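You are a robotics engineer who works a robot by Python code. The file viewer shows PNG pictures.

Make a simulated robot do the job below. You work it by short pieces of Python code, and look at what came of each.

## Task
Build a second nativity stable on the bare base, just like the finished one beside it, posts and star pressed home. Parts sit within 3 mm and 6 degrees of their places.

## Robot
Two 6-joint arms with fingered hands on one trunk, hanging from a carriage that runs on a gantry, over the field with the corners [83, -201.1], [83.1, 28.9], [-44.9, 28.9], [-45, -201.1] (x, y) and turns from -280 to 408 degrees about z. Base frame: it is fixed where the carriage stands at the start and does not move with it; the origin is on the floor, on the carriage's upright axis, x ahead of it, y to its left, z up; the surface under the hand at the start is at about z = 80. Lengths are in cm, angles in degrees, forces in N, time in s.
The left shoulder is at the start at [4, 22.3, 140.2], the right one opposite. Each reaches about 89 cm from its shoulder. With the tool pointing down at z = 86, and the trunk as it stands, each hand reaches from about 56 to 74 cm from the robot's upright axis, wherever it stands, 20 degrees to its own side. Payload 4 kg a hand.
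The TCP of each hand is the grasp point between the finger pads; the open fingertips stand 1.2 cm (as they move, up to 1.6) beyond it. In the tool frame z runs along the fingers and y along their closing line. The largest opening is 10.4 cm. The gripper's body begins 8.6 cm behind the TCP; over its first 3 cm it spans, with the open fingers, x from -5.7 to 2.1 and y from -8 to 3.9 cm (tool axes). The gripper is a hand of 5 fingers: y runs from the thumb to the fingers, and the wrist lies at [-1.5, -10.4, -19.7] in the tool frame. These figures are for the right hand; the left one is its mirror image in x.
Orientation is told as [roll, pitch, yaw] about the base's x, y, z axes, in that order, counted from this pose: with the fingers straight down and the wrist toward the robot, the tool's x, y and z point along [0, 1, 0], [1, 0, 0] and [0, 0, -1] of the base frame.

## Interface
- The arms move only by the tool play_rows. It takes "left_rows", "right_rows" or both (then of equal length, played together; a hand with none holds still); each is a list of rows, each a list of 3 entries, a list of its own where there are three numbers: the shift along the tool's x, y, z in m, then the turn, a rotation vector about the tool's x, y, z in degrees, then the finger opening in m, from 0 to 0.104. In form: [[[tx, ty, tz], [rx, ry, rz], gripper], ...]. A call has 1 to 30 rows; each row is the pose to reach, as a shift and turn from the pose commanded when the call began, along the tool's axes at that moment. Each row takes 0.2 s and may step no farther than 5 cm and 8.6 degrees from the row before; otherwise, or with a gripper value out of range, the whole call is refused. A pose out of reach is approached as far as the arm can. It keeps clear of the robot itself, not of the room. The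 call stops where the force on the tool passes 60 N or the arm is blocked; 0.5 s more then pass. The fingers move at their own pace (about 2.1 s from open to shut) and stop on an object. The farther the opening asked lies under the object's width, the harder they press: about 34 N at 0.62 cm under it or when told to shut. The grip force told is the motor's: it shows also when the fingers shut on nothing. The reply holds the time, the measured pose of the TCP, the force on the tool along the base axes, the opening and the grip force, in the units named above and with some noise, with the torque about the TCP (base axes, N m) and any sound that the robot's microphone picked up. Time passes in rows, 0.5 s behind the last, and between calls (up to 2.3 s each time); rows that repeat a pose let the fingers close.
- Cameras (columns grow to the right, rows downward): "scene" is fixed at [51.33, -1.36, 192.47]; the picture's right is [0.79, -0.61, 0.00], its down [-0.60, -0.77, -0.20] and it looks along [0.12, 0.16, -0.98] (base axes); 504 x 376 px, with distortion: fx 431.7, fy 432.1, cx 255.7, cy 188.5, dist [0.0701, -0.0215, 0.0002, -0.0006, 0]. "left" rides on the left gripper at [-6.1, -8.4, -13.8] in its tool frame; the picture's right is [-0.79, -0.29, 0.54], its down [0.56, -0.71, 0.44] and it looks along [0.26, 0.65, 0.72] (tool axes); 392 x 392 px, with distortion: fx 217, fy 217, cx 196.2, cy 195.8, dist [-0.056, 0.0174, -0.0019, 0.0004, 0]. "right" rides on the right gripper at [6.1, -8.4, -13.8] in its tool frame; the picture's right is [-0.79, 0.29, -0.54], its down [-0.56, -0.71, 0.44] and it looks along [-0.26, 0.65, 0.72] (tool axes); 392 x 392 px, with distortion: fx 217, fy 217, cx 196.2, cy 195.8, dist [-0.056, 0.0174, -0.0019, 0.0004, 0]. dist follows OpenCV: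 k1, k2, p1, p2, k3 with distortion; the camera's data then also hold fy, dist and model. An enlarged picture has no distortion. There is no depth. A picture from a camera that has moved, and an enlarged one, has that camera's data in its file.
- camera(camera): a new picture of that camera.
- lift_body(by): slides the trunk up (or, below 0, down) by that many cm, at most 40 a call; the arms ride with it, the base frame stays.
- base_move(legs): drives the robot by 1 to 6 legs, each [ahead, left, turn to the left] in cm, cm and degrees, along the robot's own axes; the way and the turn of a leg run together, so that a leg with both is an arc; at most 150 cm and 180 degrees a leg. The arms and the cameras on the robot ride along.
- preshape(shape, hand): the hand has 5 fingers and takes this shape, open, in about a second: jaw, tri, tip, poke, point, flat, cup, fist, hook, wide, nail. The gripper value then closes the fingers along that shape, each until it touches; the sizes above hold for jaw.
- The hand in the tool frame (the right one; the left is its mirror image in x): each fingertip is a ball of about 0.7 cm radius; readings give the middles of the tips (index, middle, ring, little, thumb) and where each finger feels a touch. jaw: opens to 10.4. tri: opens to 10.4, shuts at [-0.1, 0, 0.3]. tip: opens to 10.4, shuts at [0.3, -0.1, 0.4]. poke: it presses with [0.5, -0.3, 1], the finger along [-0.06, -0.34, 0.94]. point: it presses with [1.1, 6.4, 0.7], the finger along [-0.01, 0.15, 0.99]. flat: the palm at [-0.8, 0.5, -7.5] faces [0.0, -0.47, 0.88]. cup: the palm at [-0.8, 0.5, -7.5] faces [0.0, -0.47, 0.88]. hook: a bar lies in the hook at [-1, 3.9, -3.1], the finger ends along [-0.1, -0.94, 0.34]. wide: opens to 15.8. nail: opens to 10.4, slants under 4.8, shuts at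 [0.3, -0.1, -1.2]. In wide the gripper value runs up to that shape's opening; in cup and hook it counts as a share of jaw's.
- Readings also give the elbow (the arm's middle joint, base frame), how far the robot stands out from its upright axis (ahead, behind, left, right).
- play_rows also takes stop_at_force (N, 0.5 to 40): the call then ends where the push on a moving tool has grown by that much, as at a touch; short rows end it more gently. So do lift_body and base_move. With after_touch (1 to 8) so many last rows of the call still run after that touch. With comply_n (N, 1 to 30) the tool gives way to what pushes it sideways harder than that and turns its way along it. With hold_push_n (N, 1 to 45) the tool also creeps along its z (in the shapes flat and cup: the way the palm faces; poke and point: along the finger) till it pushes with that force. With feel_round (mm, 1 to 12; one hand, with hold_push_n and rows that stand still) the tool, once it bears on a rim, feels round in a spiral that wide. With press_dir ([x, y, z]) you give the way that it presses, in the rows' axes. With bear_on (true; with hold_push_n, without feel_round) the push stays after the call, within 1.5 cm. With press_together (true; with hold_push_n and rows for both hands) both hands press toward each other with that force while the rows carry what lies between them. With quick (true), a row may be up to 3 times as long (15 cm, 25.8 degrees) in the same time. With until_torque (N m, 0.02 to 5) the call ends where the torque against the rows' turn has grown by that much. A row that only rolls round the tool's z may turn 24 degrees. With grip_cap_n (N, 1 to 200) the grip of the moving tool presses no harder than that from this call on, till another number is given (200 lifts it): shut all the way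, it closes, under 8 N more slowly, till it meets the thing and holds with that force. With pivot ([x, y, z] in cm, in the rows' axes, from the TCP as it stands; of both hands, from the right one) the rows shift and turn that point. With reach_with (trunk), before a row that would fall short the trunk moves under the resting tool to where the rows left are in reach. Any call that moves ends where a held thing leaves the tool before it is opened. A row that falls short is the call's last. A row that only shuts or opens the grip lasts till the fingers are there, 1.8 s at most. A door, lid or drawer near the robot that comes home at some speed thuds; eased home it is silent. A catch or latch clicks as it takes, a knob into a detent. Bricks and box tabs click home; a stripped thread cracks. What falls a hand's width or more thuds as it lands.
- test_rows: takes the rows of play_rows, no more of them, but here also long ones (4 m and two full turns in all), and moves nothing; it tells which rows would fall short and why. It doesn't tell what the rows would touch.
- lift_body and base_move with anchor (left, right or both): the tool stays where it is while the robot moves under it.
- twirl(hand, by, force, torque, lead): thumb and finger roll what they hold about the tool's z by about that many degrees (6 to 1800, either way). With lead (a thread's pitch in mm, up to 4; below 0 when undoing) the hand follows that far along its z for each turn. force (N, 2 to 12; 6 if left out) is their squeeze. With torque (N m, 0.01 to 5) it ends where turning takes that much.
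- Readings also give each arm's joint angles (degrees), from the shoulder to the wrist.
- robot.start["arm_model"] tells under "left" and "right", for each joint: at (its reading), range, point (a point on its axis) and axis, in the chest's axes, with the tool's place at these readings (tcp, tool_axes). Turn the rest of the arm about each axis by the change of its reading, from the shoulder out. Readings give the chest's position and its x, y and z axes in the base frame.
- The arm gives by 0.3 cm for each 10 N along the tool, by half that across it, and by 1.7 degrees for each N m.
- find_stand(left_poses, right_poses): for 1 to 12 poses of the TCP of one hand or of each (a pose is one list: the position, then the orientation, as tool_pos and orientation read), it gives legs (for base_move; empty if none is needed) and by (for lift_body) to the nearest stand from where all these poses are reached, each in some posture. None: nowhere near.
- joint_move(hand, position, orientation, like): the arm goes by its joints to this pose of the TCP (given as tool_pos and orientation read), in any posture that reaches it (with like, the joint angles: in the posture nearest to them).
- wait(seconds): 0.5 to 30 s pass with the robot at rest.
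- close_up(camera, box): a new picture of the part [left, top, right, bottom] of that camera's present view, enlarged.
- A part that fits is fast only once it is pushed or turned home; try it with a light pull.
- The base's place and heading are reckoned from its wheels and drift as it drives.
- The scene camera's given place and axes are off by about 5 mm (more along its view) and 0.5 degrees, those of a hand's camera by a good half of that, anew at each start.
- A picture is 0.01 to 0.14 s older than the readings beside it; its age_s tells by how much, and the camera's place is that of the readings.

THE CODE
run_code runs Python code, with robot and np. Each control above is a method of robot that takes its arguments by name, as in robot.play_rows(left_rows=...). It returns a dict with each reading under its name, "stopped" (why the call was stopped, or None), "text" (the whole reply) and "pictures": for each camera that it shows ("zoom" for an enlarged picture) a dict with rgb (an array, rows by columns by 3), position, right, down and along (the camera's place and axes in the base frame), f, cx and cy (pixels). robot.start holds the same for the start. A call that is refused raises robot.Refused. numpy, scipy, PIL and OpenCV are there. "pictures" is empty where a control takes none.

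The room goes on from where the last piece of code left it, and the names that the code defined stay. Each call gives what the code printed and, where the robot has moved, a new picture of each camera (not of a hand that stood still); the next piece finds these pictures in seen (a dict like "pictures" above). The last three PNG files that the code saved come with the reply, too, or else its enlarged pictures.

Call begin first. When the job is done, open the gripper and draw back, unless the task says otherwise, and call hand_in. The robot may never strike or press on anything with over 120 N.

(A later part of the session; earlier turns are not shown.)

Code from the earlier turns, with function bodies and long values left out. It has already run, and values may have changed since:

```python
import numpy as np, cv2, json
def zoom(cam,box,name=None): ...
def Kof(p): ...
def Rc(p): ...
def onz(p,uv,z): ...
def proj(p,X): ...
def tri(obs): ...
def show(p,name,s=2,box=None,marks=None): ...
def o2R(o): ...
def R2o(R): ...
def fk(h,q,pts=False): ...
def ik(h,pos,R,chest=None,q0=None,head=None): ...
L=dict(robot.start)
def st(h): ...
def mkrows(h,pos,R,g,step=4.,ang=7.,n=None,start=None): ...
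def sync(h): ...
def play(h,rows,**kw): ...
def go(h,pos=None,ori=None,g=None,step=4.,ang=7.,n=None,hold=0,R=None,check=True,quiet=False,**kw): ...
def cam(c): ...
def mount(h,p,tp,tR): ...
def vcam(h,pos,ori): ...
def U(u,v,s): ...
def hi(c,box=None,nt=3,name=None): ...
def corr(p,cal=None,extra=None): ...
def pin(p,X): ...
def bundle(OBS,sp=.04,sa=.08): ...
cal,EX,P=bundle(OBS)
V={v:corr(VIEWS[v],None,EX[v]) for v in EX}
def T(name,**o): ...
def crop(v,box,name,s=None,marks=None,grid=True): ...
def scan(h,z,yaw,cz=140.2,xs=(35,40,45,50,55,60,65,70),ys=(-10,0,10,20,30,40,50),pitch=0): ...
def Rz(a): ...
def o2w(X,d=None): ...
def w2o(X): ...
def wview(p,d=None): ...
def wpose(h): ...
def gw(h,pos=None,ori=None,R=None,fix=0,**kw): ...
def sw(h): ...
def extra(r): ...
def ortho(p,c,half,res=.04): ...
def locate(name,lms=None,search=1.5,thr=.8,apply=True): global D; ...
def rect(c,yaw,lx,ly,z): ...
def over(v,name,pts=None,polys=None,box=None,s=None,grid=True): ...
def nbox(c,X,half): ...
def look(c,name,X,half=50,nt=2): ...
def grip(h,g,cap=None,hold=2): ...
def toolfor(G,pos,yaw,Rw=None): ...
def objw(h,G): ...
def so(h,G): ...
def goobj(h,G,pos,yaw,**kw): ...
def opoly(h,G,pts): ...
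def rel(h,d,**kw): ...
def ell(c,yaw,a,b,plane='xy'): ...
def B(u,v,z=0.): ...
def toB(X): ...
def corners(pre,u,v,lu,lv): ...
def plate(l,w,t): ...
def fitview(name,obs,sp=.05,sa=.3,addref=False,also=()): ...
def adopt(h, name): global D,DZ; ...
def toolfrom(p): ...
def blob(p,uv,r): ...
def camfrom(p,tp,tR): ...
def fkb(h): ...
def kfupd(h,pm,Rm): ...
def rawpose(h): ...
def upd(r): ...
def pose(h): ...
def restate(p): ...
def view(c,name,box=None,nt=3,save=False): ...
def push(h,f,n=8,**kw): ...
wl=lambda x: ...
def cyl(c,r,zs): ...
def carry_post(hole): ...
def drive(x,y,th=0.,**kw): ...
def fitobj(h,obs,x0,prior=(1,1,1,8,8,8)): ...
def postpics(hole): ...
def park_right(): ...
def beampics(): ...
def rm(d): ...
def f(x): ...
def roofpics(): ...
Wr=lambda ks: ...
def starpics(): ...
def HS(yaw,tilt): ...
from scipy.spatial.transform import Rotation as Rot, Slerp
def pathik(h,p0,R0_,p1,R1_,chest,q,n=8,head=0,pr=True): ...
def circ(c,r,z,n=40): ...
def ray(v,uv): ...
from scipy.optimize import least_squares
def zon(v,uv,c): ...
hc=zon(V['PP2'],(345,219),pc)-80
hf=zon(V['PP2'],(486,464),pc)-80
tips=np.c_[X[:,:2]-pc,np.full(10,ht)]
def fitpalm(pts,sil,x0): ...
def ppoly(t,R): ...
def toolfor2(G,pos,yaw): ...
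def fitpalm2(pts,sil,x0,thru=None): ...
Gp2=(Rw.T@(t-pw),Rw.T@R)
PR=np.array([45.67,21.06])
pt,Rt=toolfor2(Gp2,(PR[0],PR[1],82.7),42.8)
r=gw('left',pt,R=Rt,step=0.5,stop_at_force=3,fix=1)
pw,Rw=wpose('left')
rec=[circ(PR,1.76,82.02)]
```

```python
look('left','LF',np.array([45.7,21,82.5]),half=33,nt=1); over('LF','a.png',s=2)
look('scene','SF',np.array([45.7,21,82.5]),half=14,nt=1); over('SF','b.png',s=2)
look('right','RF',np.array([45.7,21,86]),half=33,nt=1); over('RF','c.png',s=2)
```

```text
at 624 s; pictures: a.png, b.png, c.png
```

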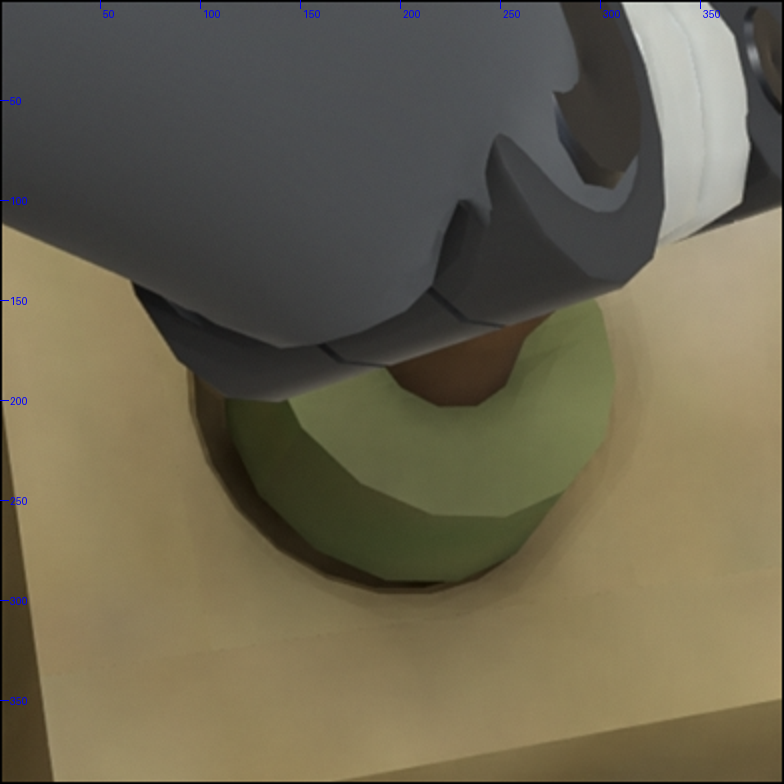

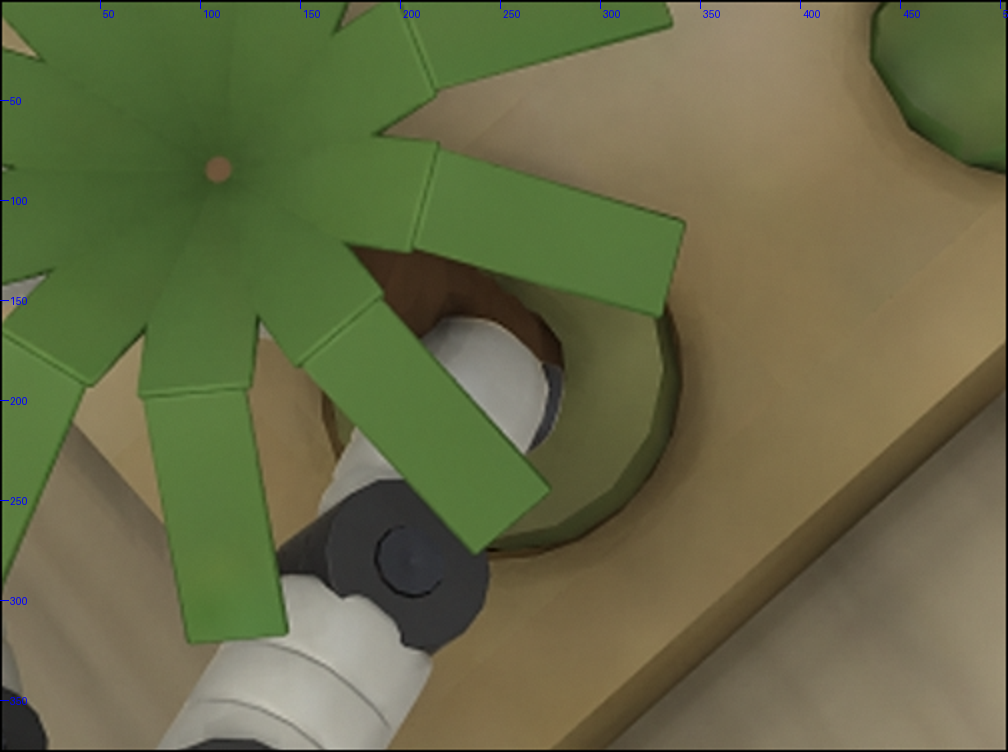

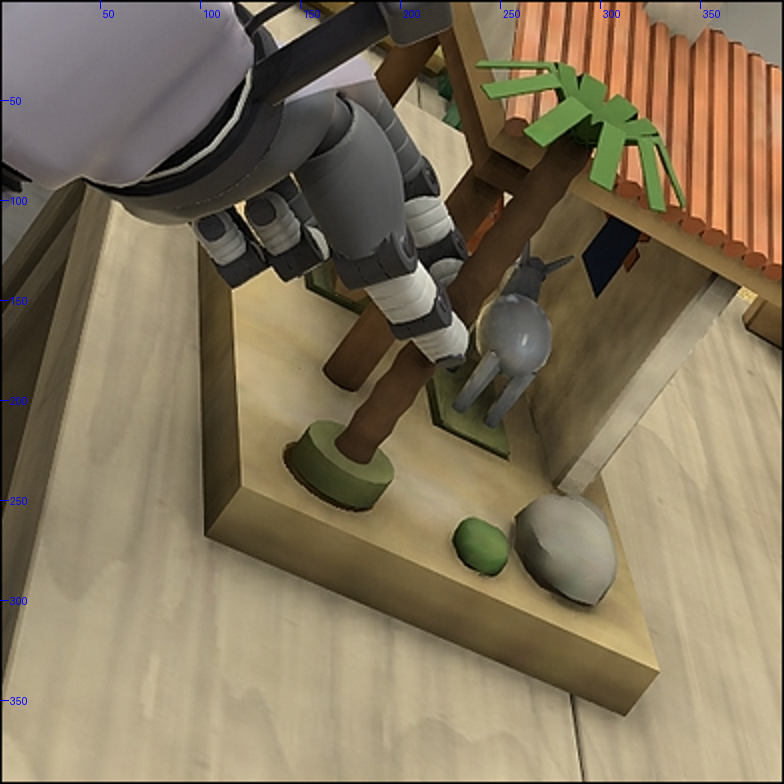

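```python
def fitcirc(nm,uvs,z,r=None):
    X=np.array([onz(V[nm],u,z) for u in uvs])[:,:2]
    f=(lambda x:np.linalg.norm(X-x[:2],axis=1)-(x[2] if r is None else r))
    s=least_squares(f,np.array([45.7,21,1.7])); return s.x,np.abs(f(s.x)).max()
print('rec L',fitcirc('LF',[(94,190),(103,230),(137,274),(185,296),(225,294)],82.02,1.78))
print('rec S',fitcirc('SF',[(161,200),(168,228),(341,185),(335,157),(250,279),(272,276)],82.02))
pw,Rw=wpose('left'); t0=pw+Rw@Gp2[0]; R0p=Rw@Gp2[1]
tp10=[(362,501),(248,475),(174,386),(170,270),(235,169),(344,124),(456,151),(530,237),(538,353),(469,456)]
pp=pin(V['PP10'],t0+tips@R0p.T)
pts=[('PP10',tips[int(np.argmin(np.linalg.norm(pp-np.array(u),axis=1)))],u) for u in tp10]+[('SF',(0,0,hc),(109,85)),('LP10',tips[1],(590,191)),('LP10',tips[2],(422,75))]
sil=[('LF',(1.7,hf),u) for u in [(151,214),(181,241),(216,257),(252,258),(283,245),(303,219),(307,186)]]+[('LF',(1.7,0),u) for u in [(116,218),(129,247),(159,275),(193,290),(228,290),(259,277)]]+[('SF',(1.7,hf),u) for u in [(331,188),(328,160),(324,216),(306,242),(279,264),(168,200)]]
t,R,e,xs=fitpalm2(pts,sil,np.r_[t0,Rot.from_matrix(R0p).as_rotvec()])
print(t0,t,R[:,2],np.abs(e).max(),np.degrees(xs[3:]),e[-19:].round(2))
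Gp3=(Rw.T@(t-pw),Rw.T@R)
```

```text
rec L (array([45.76, 21.17,  1.7 ]), np.float64(0.011166694793128151))
rec S (array([45.63, 21.09,  1.84]), np.float64(0.008795937560048595))
[45.63 21.03 82.71] [45.79 20.94 82.57] [-0.01  0.01  1.  ] 0.07440761801292606 [-0.87 -0.38 40.98] [-0.04 -0.06 -0.05 -0.04 -0.01  0.01  0.01  0.01  0.04  0.03  0.03  0.01
  0.01 -0.02 -0.03 -0.    0.01  0.07 -0.03]
at 624 s; pictures: none, as the robot has not moved
```

```python
pt,Rt=toolfor2(Gp3,(45.69,21.10,82.55),42.8)
r=gw('left',pt,R=Rt,n=3,fix=1)
r=rel('left',(0,0,-1.3),step=0.1,stop_at_force=2.0); extra(r)
pw,Rw=wpose('left'); print(pw+Rw@Gp3[0])
look('left','LF',np.array([45.7,21,82.5]),half=33,nt=1); over('LF','a.png',s=2)
look('scene','SF',np.array([45.7,21,82.5]),half=14,nt=1); over('SF','b.png',s=2)
look('right','RF',np.array([45.7,21,86]),half=33,nt=1); over('RF','c.png',s=2)
```

```text
left W [45.18 21.02 89.39] [-61.4  -5.   96.8] F [0.3, -0.9, -0.1] T [-0.01, 0.02, 0.03] w 0.94 gf 6.0 stop None
left W [45.27 21.07 88.49] [-61.5  -4.9  96.7] F [0.3, -0.9, 0.1] T [0.01, 0.01, 0.0] w 0.95 gf 5.9 stop stopped in row 13 (left hand): the force on the tool changed by as much as was asked; the commanded pose now lies on the row's line, as far along as the tool got
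    left_fingertips: [[-0.77, 1.28, 0.42], [1.03, 0.95, 0.33], [2.66, -0.32, -6.66], [4.32, -0.73, -7.04], [0.02, -1.18, 0.3]]
    left_touch: [[-0.68, 0.67, 0.34], [0.86, 0.49, 0.36], -, -, [0.0, -0.7, 0.33]]
    left joints allow a turn about the tool's z of: [40.0, -70.0]
    stops so far: 3
    stopped in row 13 (left hand): the force on the tool changed by as much as was asked; the commanded pose now lies on the row's line, as far along as the tool got
[45.7  21.16 81.65]
at 629 s; pictures: scene, left, a.png, b.png, c.png
```

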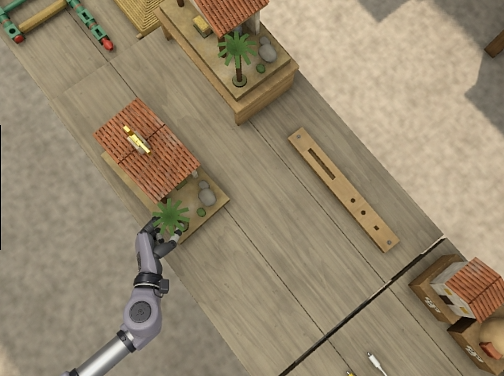

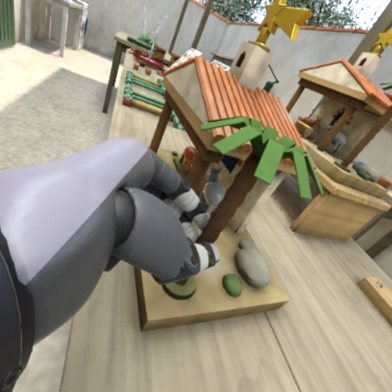

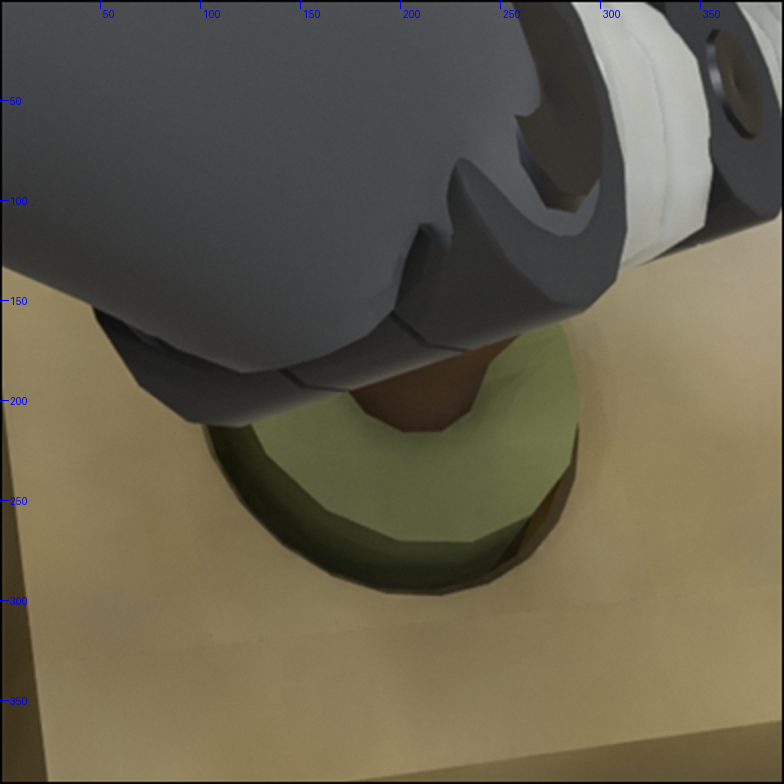

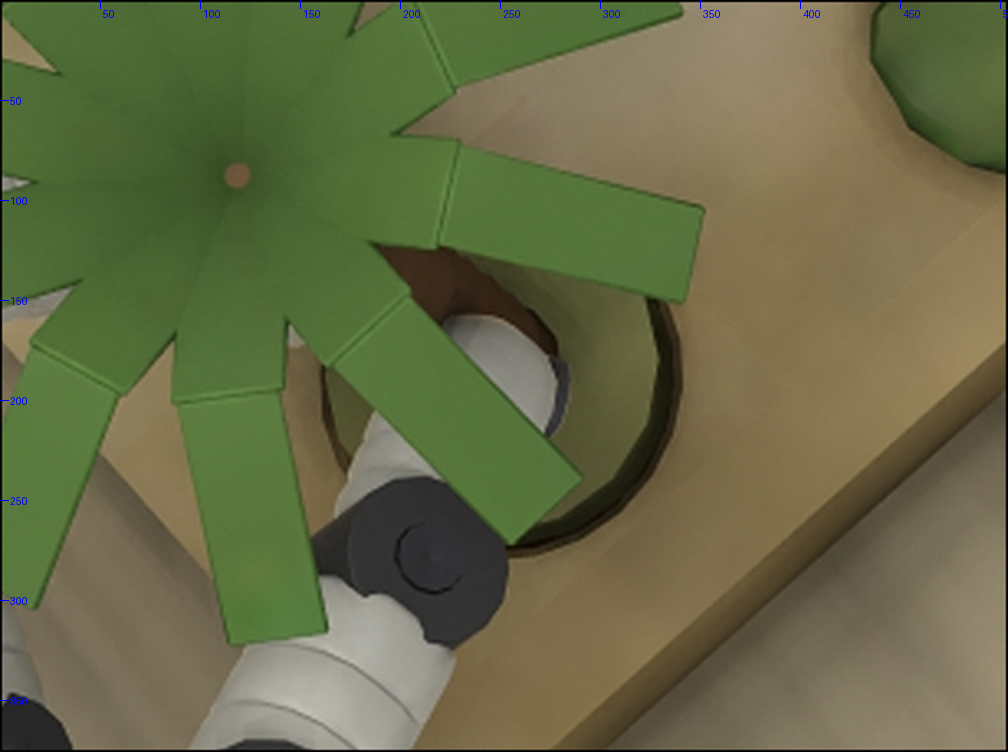

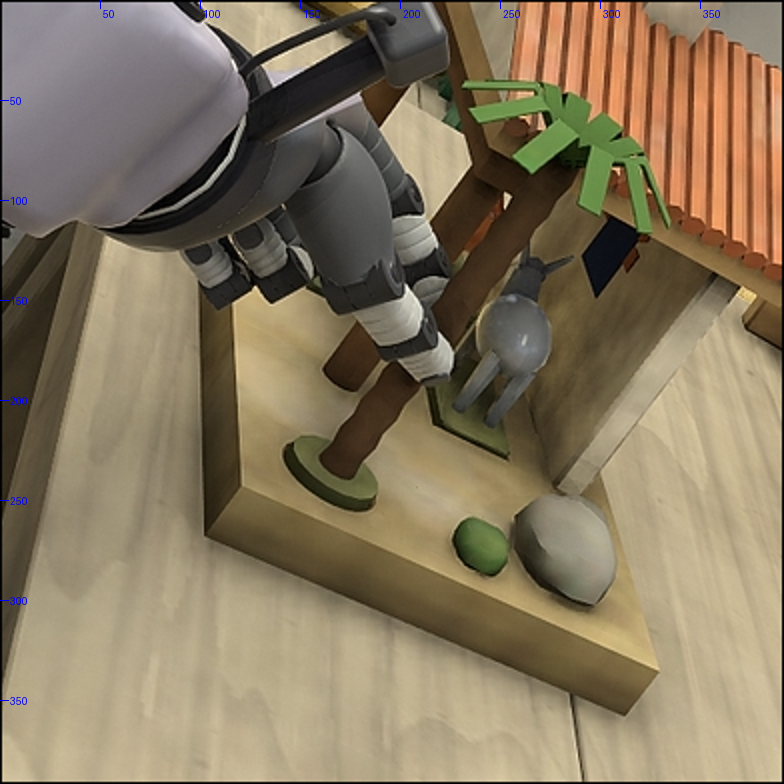

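```python
r=rel('left',(0,0,-0.18),n=2,hold=3); extra(r)
pw,Rw=wpose('left'); print(pw+Rw@Gp3[0])
r=grip('left',0.016,hold=2)
r=grip('left',0.03,hold=2)
look('right','RF',np.array([45.7,21,88]),half=33,nt=1); over('RF','c.png',s=2)
```

```text
left W [45.25 21.07 88.38] [-61.5  -5.   96.8] F [-1.7, -0.7, 4.7] T [0.02, 0.0, -0.02] w 0.96 gf 5.3 stop None
    left_mean force: [-0.7, -0.52, 4.27]
    left_fingertips: [[-0.77, 1.28, 0.42], [1.03, 0.95, 0.33], [2.66, -0.32, -6.66], [4.32, -0.73, -7.04], [-0.11, -1.29, 0.32]]
    left_touch: [[-0.75, 0.7, 0.3], [0.92, 0.44, 0.45], -, -, [0.01, -0.61, 0.27]]
    right_mean force: [-0.02, -0.11, 0.21]
    left joints allow a turn about the tool's z of: [40.0, -70.0]
    stops so far: 3
[45.68 21.17 81.54]
left W [45.23 21.05 88.36] [-61.4  -5.   96.7] F [0.3, -0.7, 0.5] T [-0.02, 0.03, -0.01] w 1.56 gf 0.2 stop None
    left_mean force: [-0.11, -0.02, 0.27]
    left_fingertips: [[-0.7, 1.51, 0.4], [1.08, 1.53, 0.38], [2.64, -0.64, -5.66], [4.23, -1.06, -6.19], [-0.01, -1.6, 0.24]]
    right_mean force: [0.19, -0.13, 0.11]
    left joints allow a turn about the tool's z of: [40.0, -70.0]
    stops so far: 3
left W [45.23 21.05 88.36] [-61.4  -5.   96.7] F [-0.1, -0.3, -0.1] T [0.01, 0.0, 0.03] w 2.91 gf 0.1 stop None
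    left_mean force: [-0.04, -0.2, -0.04]
    left_fingertips: [[-0.69, 2.19, 0.36], [1.04, 2.17, 0.39], [2.64, -0.64, -5.66], [4.23, -1.06, -6.19], [-0.05, -2.34, 0.33]]
    right_mean force: [-0.02, -0.02, 0.15]
    left joints allow a turn about the tool's z of: [40.0, -70.0]
    stops so far: 3
at 634 s; pictures: scene, left, c.png
```

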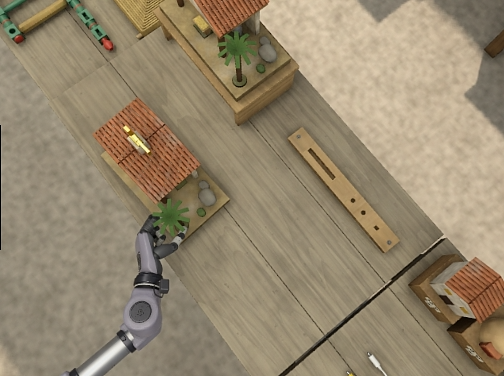

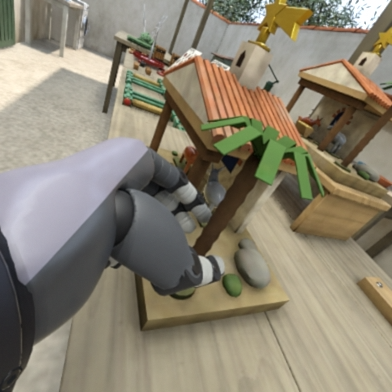

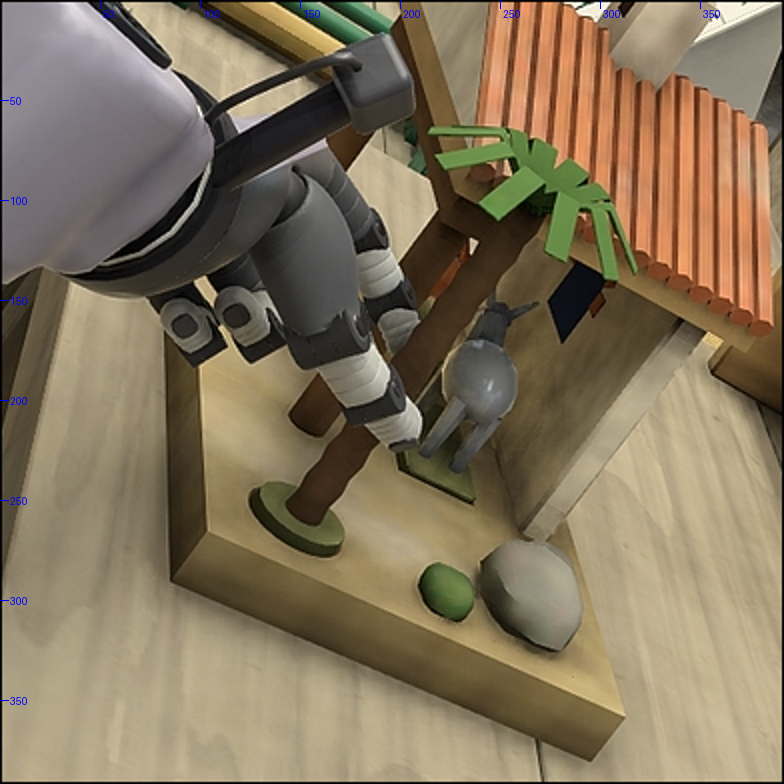

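```python
pw,Rw=wpose('left'); d=-Rw[:,2].copy(); d[2]=0.15; d/=np.linalg.norm(d)
r=rel('left',d*3,step=0.6,stop_at_force=3)
r=rel('left',d*10,step=1.5,stop_at_force=4)
print(L['left_joint angles'])
look('left','F1',np.array([48,30,93.]),half=130,nt=3); over('F1','a.png')
look('right','F2',np.array([50,32,94.]),half=50,nt=2); over('F2','b.png')
look('scene','F3',np.array([50,34,92.]),half=80,nt=2); over('F3','c.png')
```

```text
left W [42.27 20.59 88.84] [-61.4  -5.   96.8] F [1.1, 0.0, 0.8] T [-0.05, 0.0, 0.03] w 2.91 gf 0.2 stop None
left W [32.6  19.02 90.46] [-61.4  -5.1  96.8] F [0.9, -0.2, 0.1] T [0.02, 0.0, 0.02] w 2.91 gf 0.1 stop None
[-3.5, 2.3, 0.0, 88.1, -66.8, -49.0, 147.9]
at 640 s; pictures: scene, left, a.png, b.png, c.png
```

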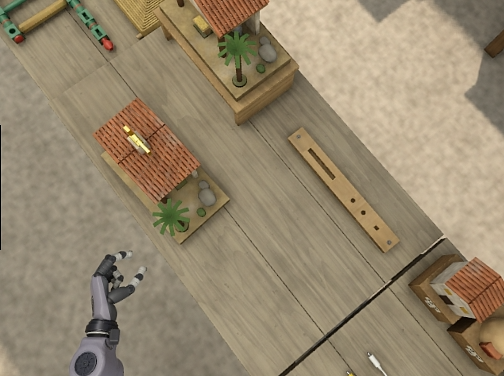

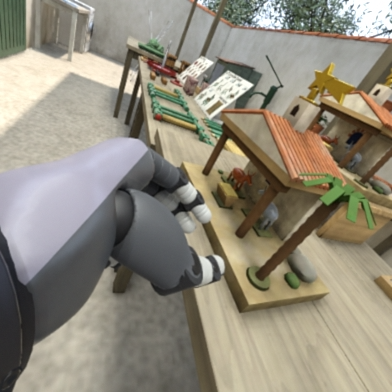

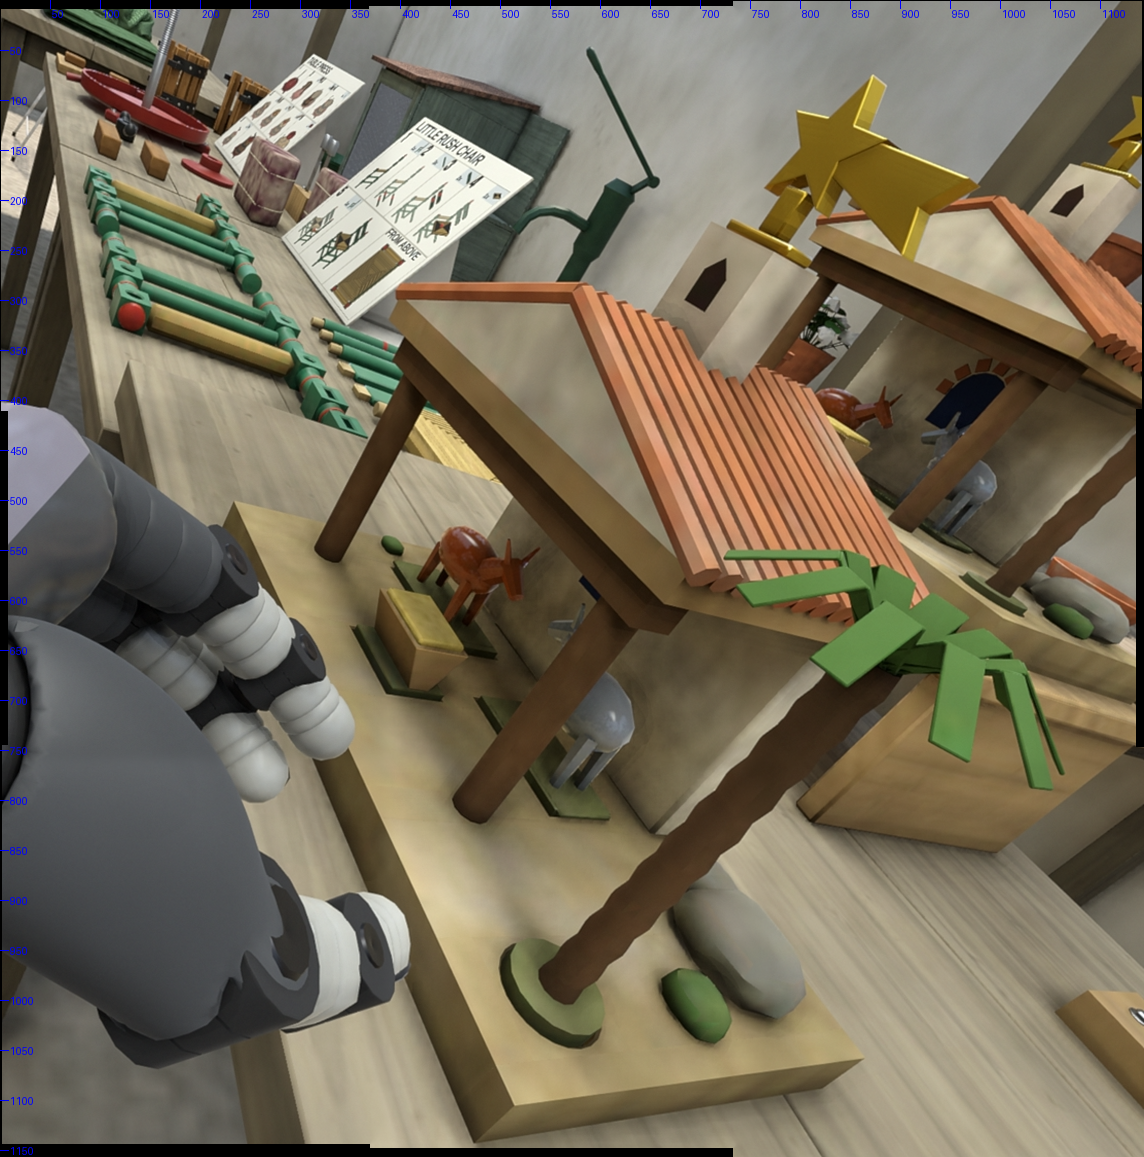

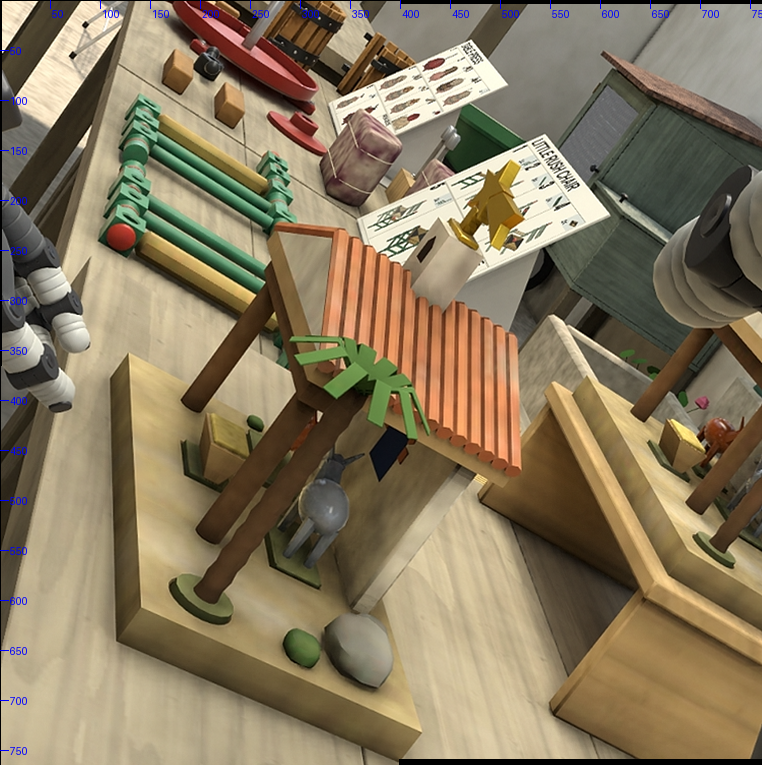

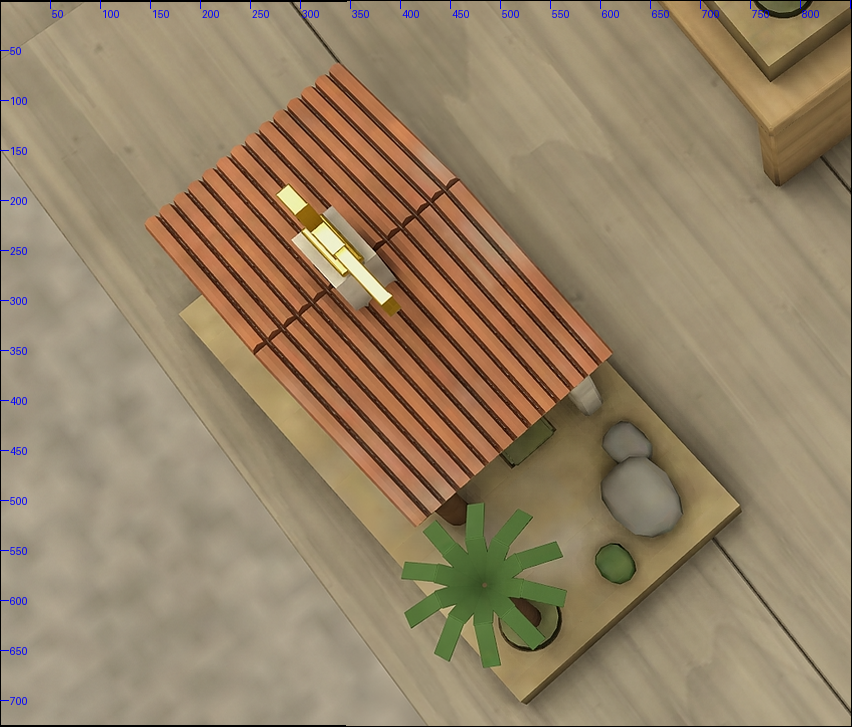

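```python
drive(-27,3)
r=gw('left',(28,47,91),R=HS(-35,25),ang=6)
look('left','F4',np.array([48,36,94.]),half=100,nt=3); over('F4','a.png')
look('left','F5',np.array([80,53,106.]),half=60,nt=3); over('F5','b.png')
```

```text
drive [-26.75, 2.56, 0.5] [-27.15, 2.46, 132.32] [0.9999, 0.0101, 0.0] None
left W [27.98 46.97 90.92] [-65.2  -0.2  55.1] F [0.3, 0.3, -0.3] T [0.02, 0.02, -0.01] w 2.88 gf 0.0 stop None
at 645 s; pictures: scene, right, left, a.png, b.png
```

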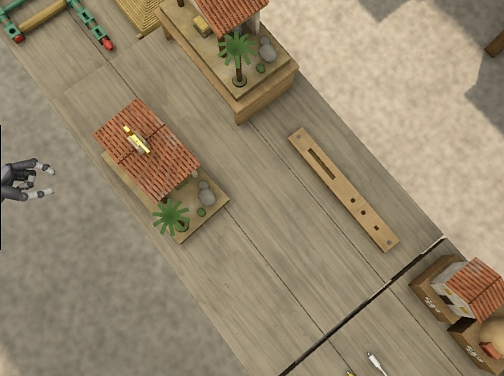

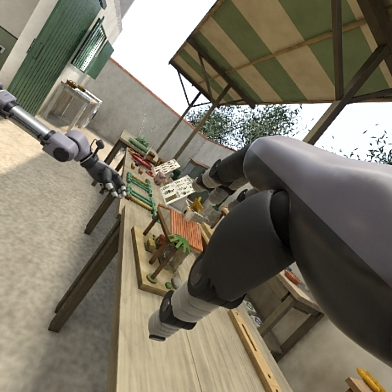

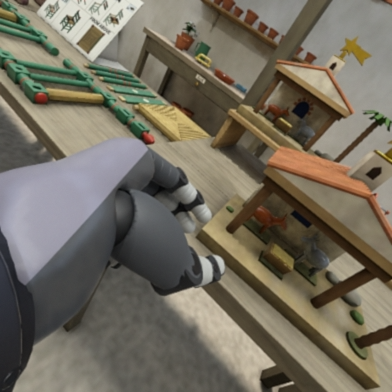

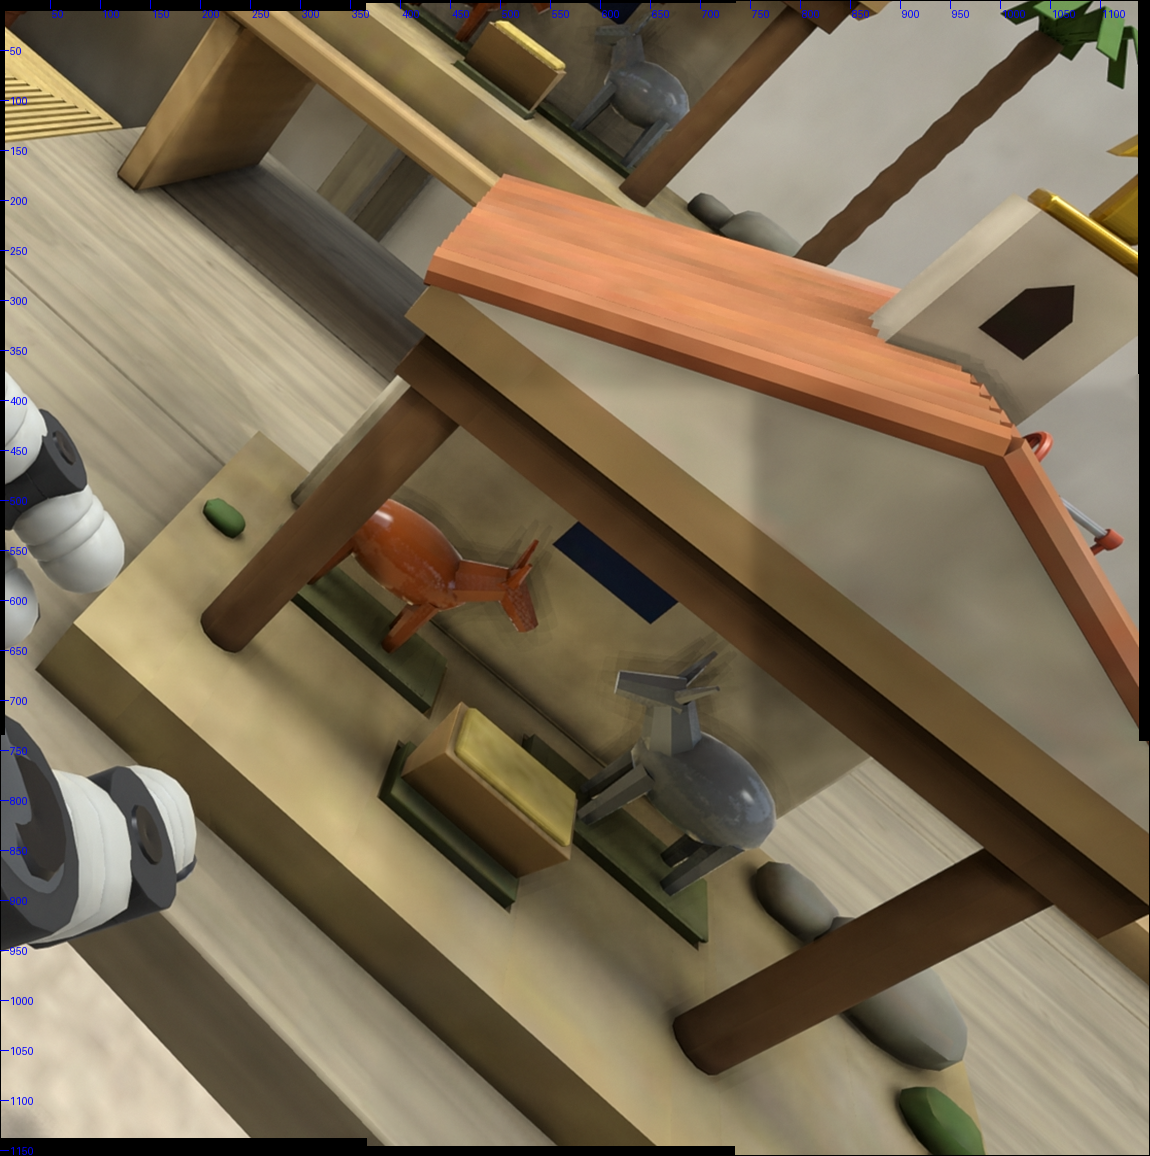

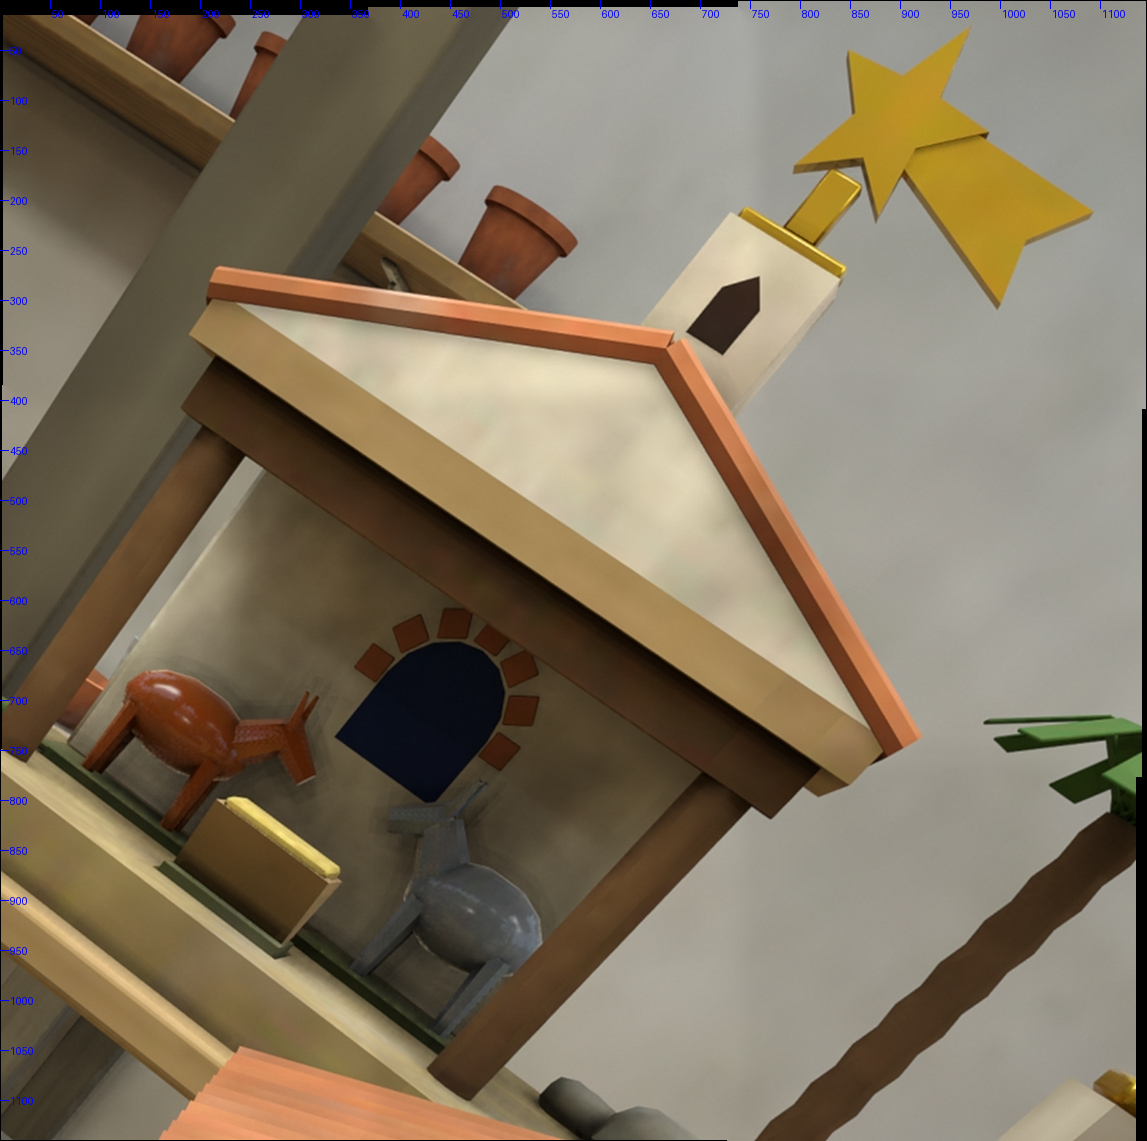

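```python
drive(-33,-6)
r=robot.lift_body(by=-9); upd(r); print(r['stopped']); sw('left'); sw('right')
look('left','F6',np.array([47,37.5,95.]),half=85,nt=3); over('F6','a.png')
print(V['F6']['position'])
look('right','F7',np.array([51,33,96.]),half=40,nt=2); over('F7','b.png')
```

```text
drive [-32.71, -5.8, 0.6] [-32.88, -5.91, 132.4] [1.0, 0.01, 0.0001] None
None
left W [22.23 38.43 81.94] [-65.   -0.1  55.1] F [0.9, -0.9, -0.2] T [-0.01, 0.0, -0.03] w 2.88 gf 0.1 stop None
right W [ 18.53 -25.39 104.09] [ -0.6 -39.7  79.9] F [0.7, 0.2, 0.4] T [-0.03, 0.02, 0.02] w 10.38 gf 0.1 stop None
[ 8.95 37.38 93.31]
at 648 s; pictures: scene, right, left, a.png, b.png
```

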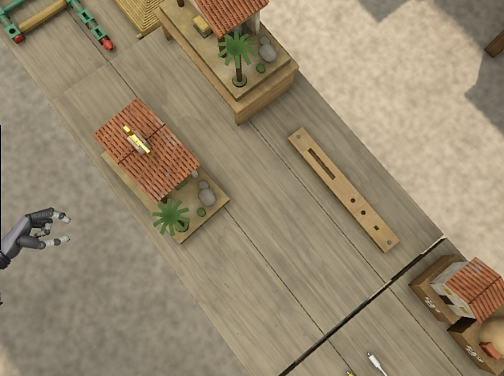

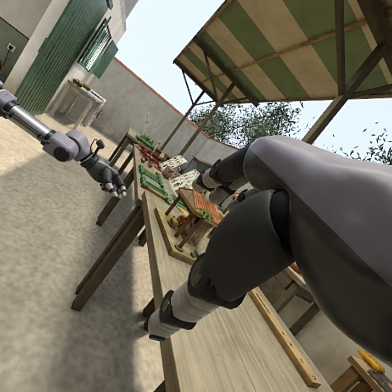

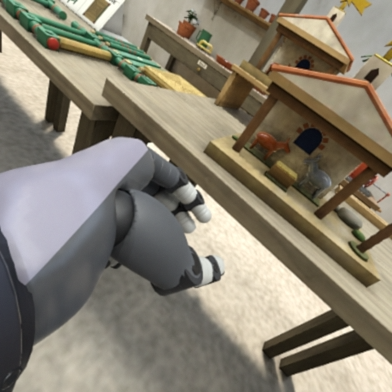

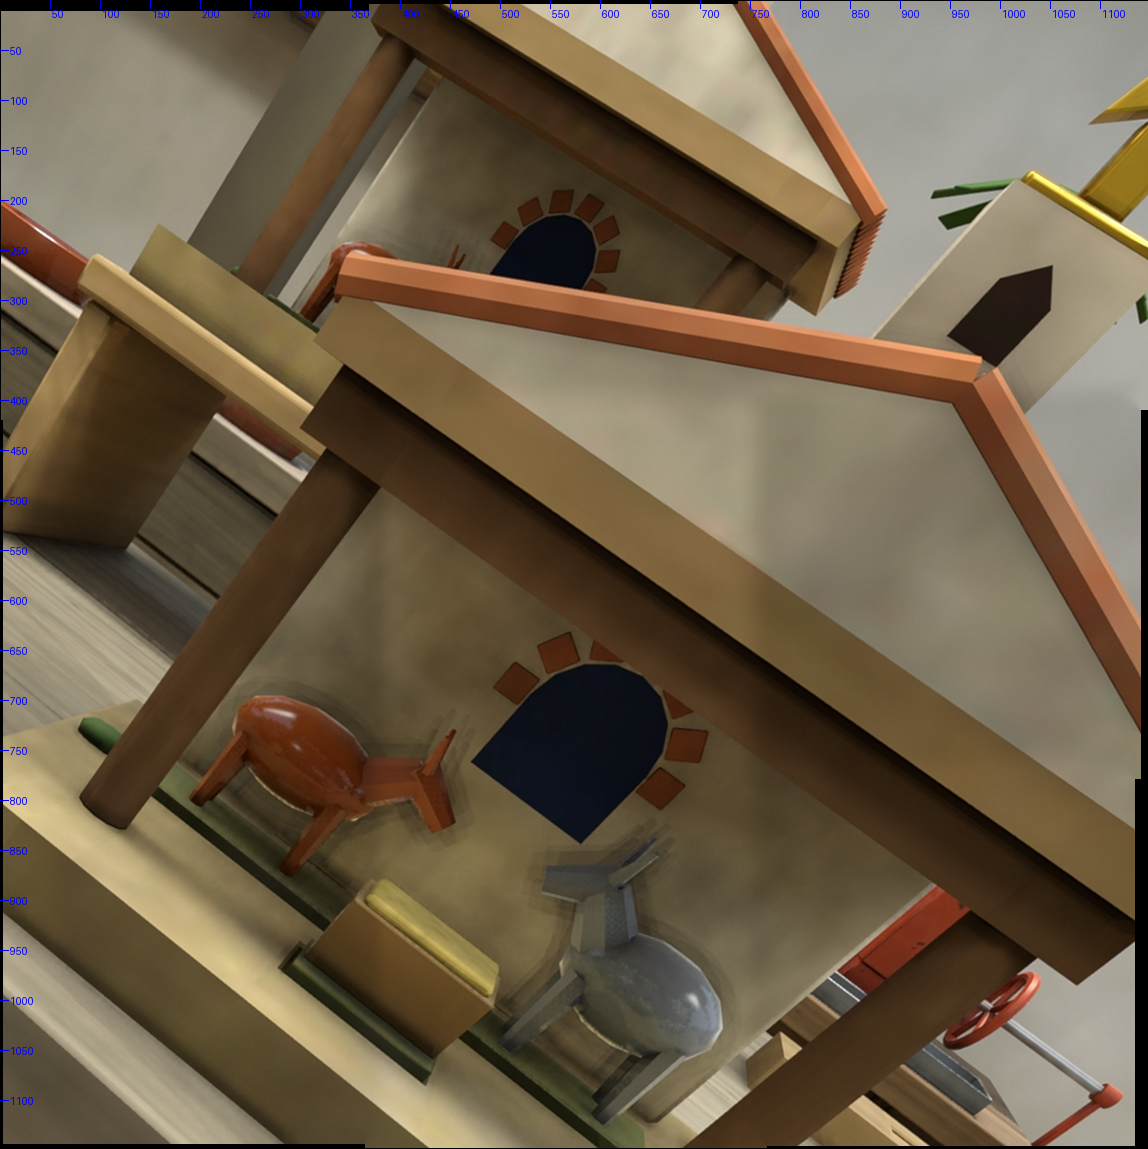

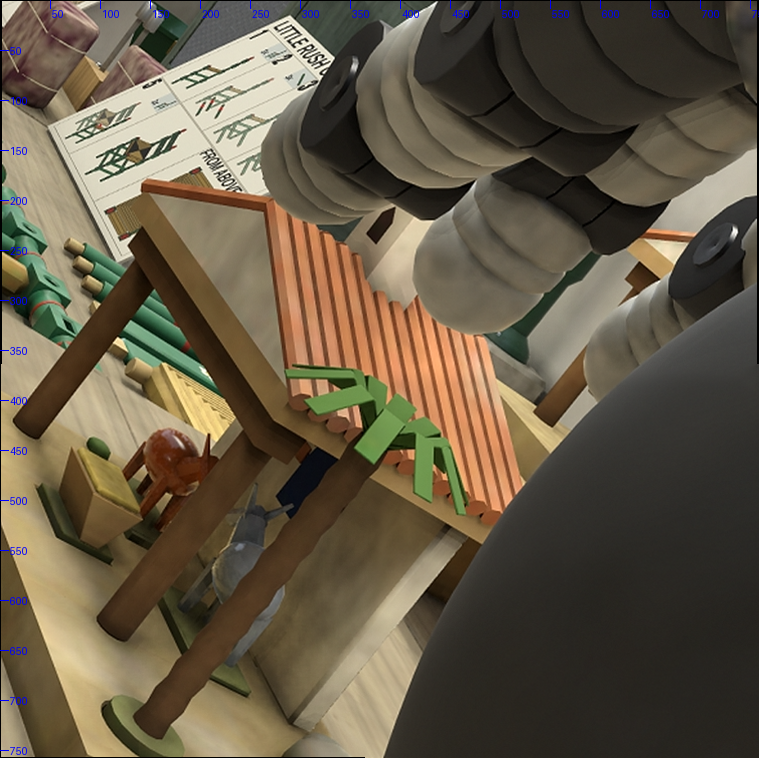

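```python
r=robot.lift_body(by=12); upd(r)
r=gw('left',(24,33,95),R=HS(-50,15),ang=6)
look('left','F8',np.array([47,36,96.]),half=95,nt=3); over('F8','a.png')
look('left','F9',np.array([50.3,37.3,104.]),half=33,nt=1); over('F9','b.png',s=2)
print(V['F8']['position'],L['left_joint angles'])
```

```text
left W [24.03 32.78 95.04] [-75.    0.1  40.3] F [-0.1, 0.2, 0.3] T [0.0, -0.02, 0.04] w 2.88 gf 0.1 stop None
[  9.76  36.56 104.43] [-1.9, 33.0, 0.0, 91.1, 79.2, -16.0, 33.3]
at 651 s; pictures: scene, right, left, a.png, b.png
```

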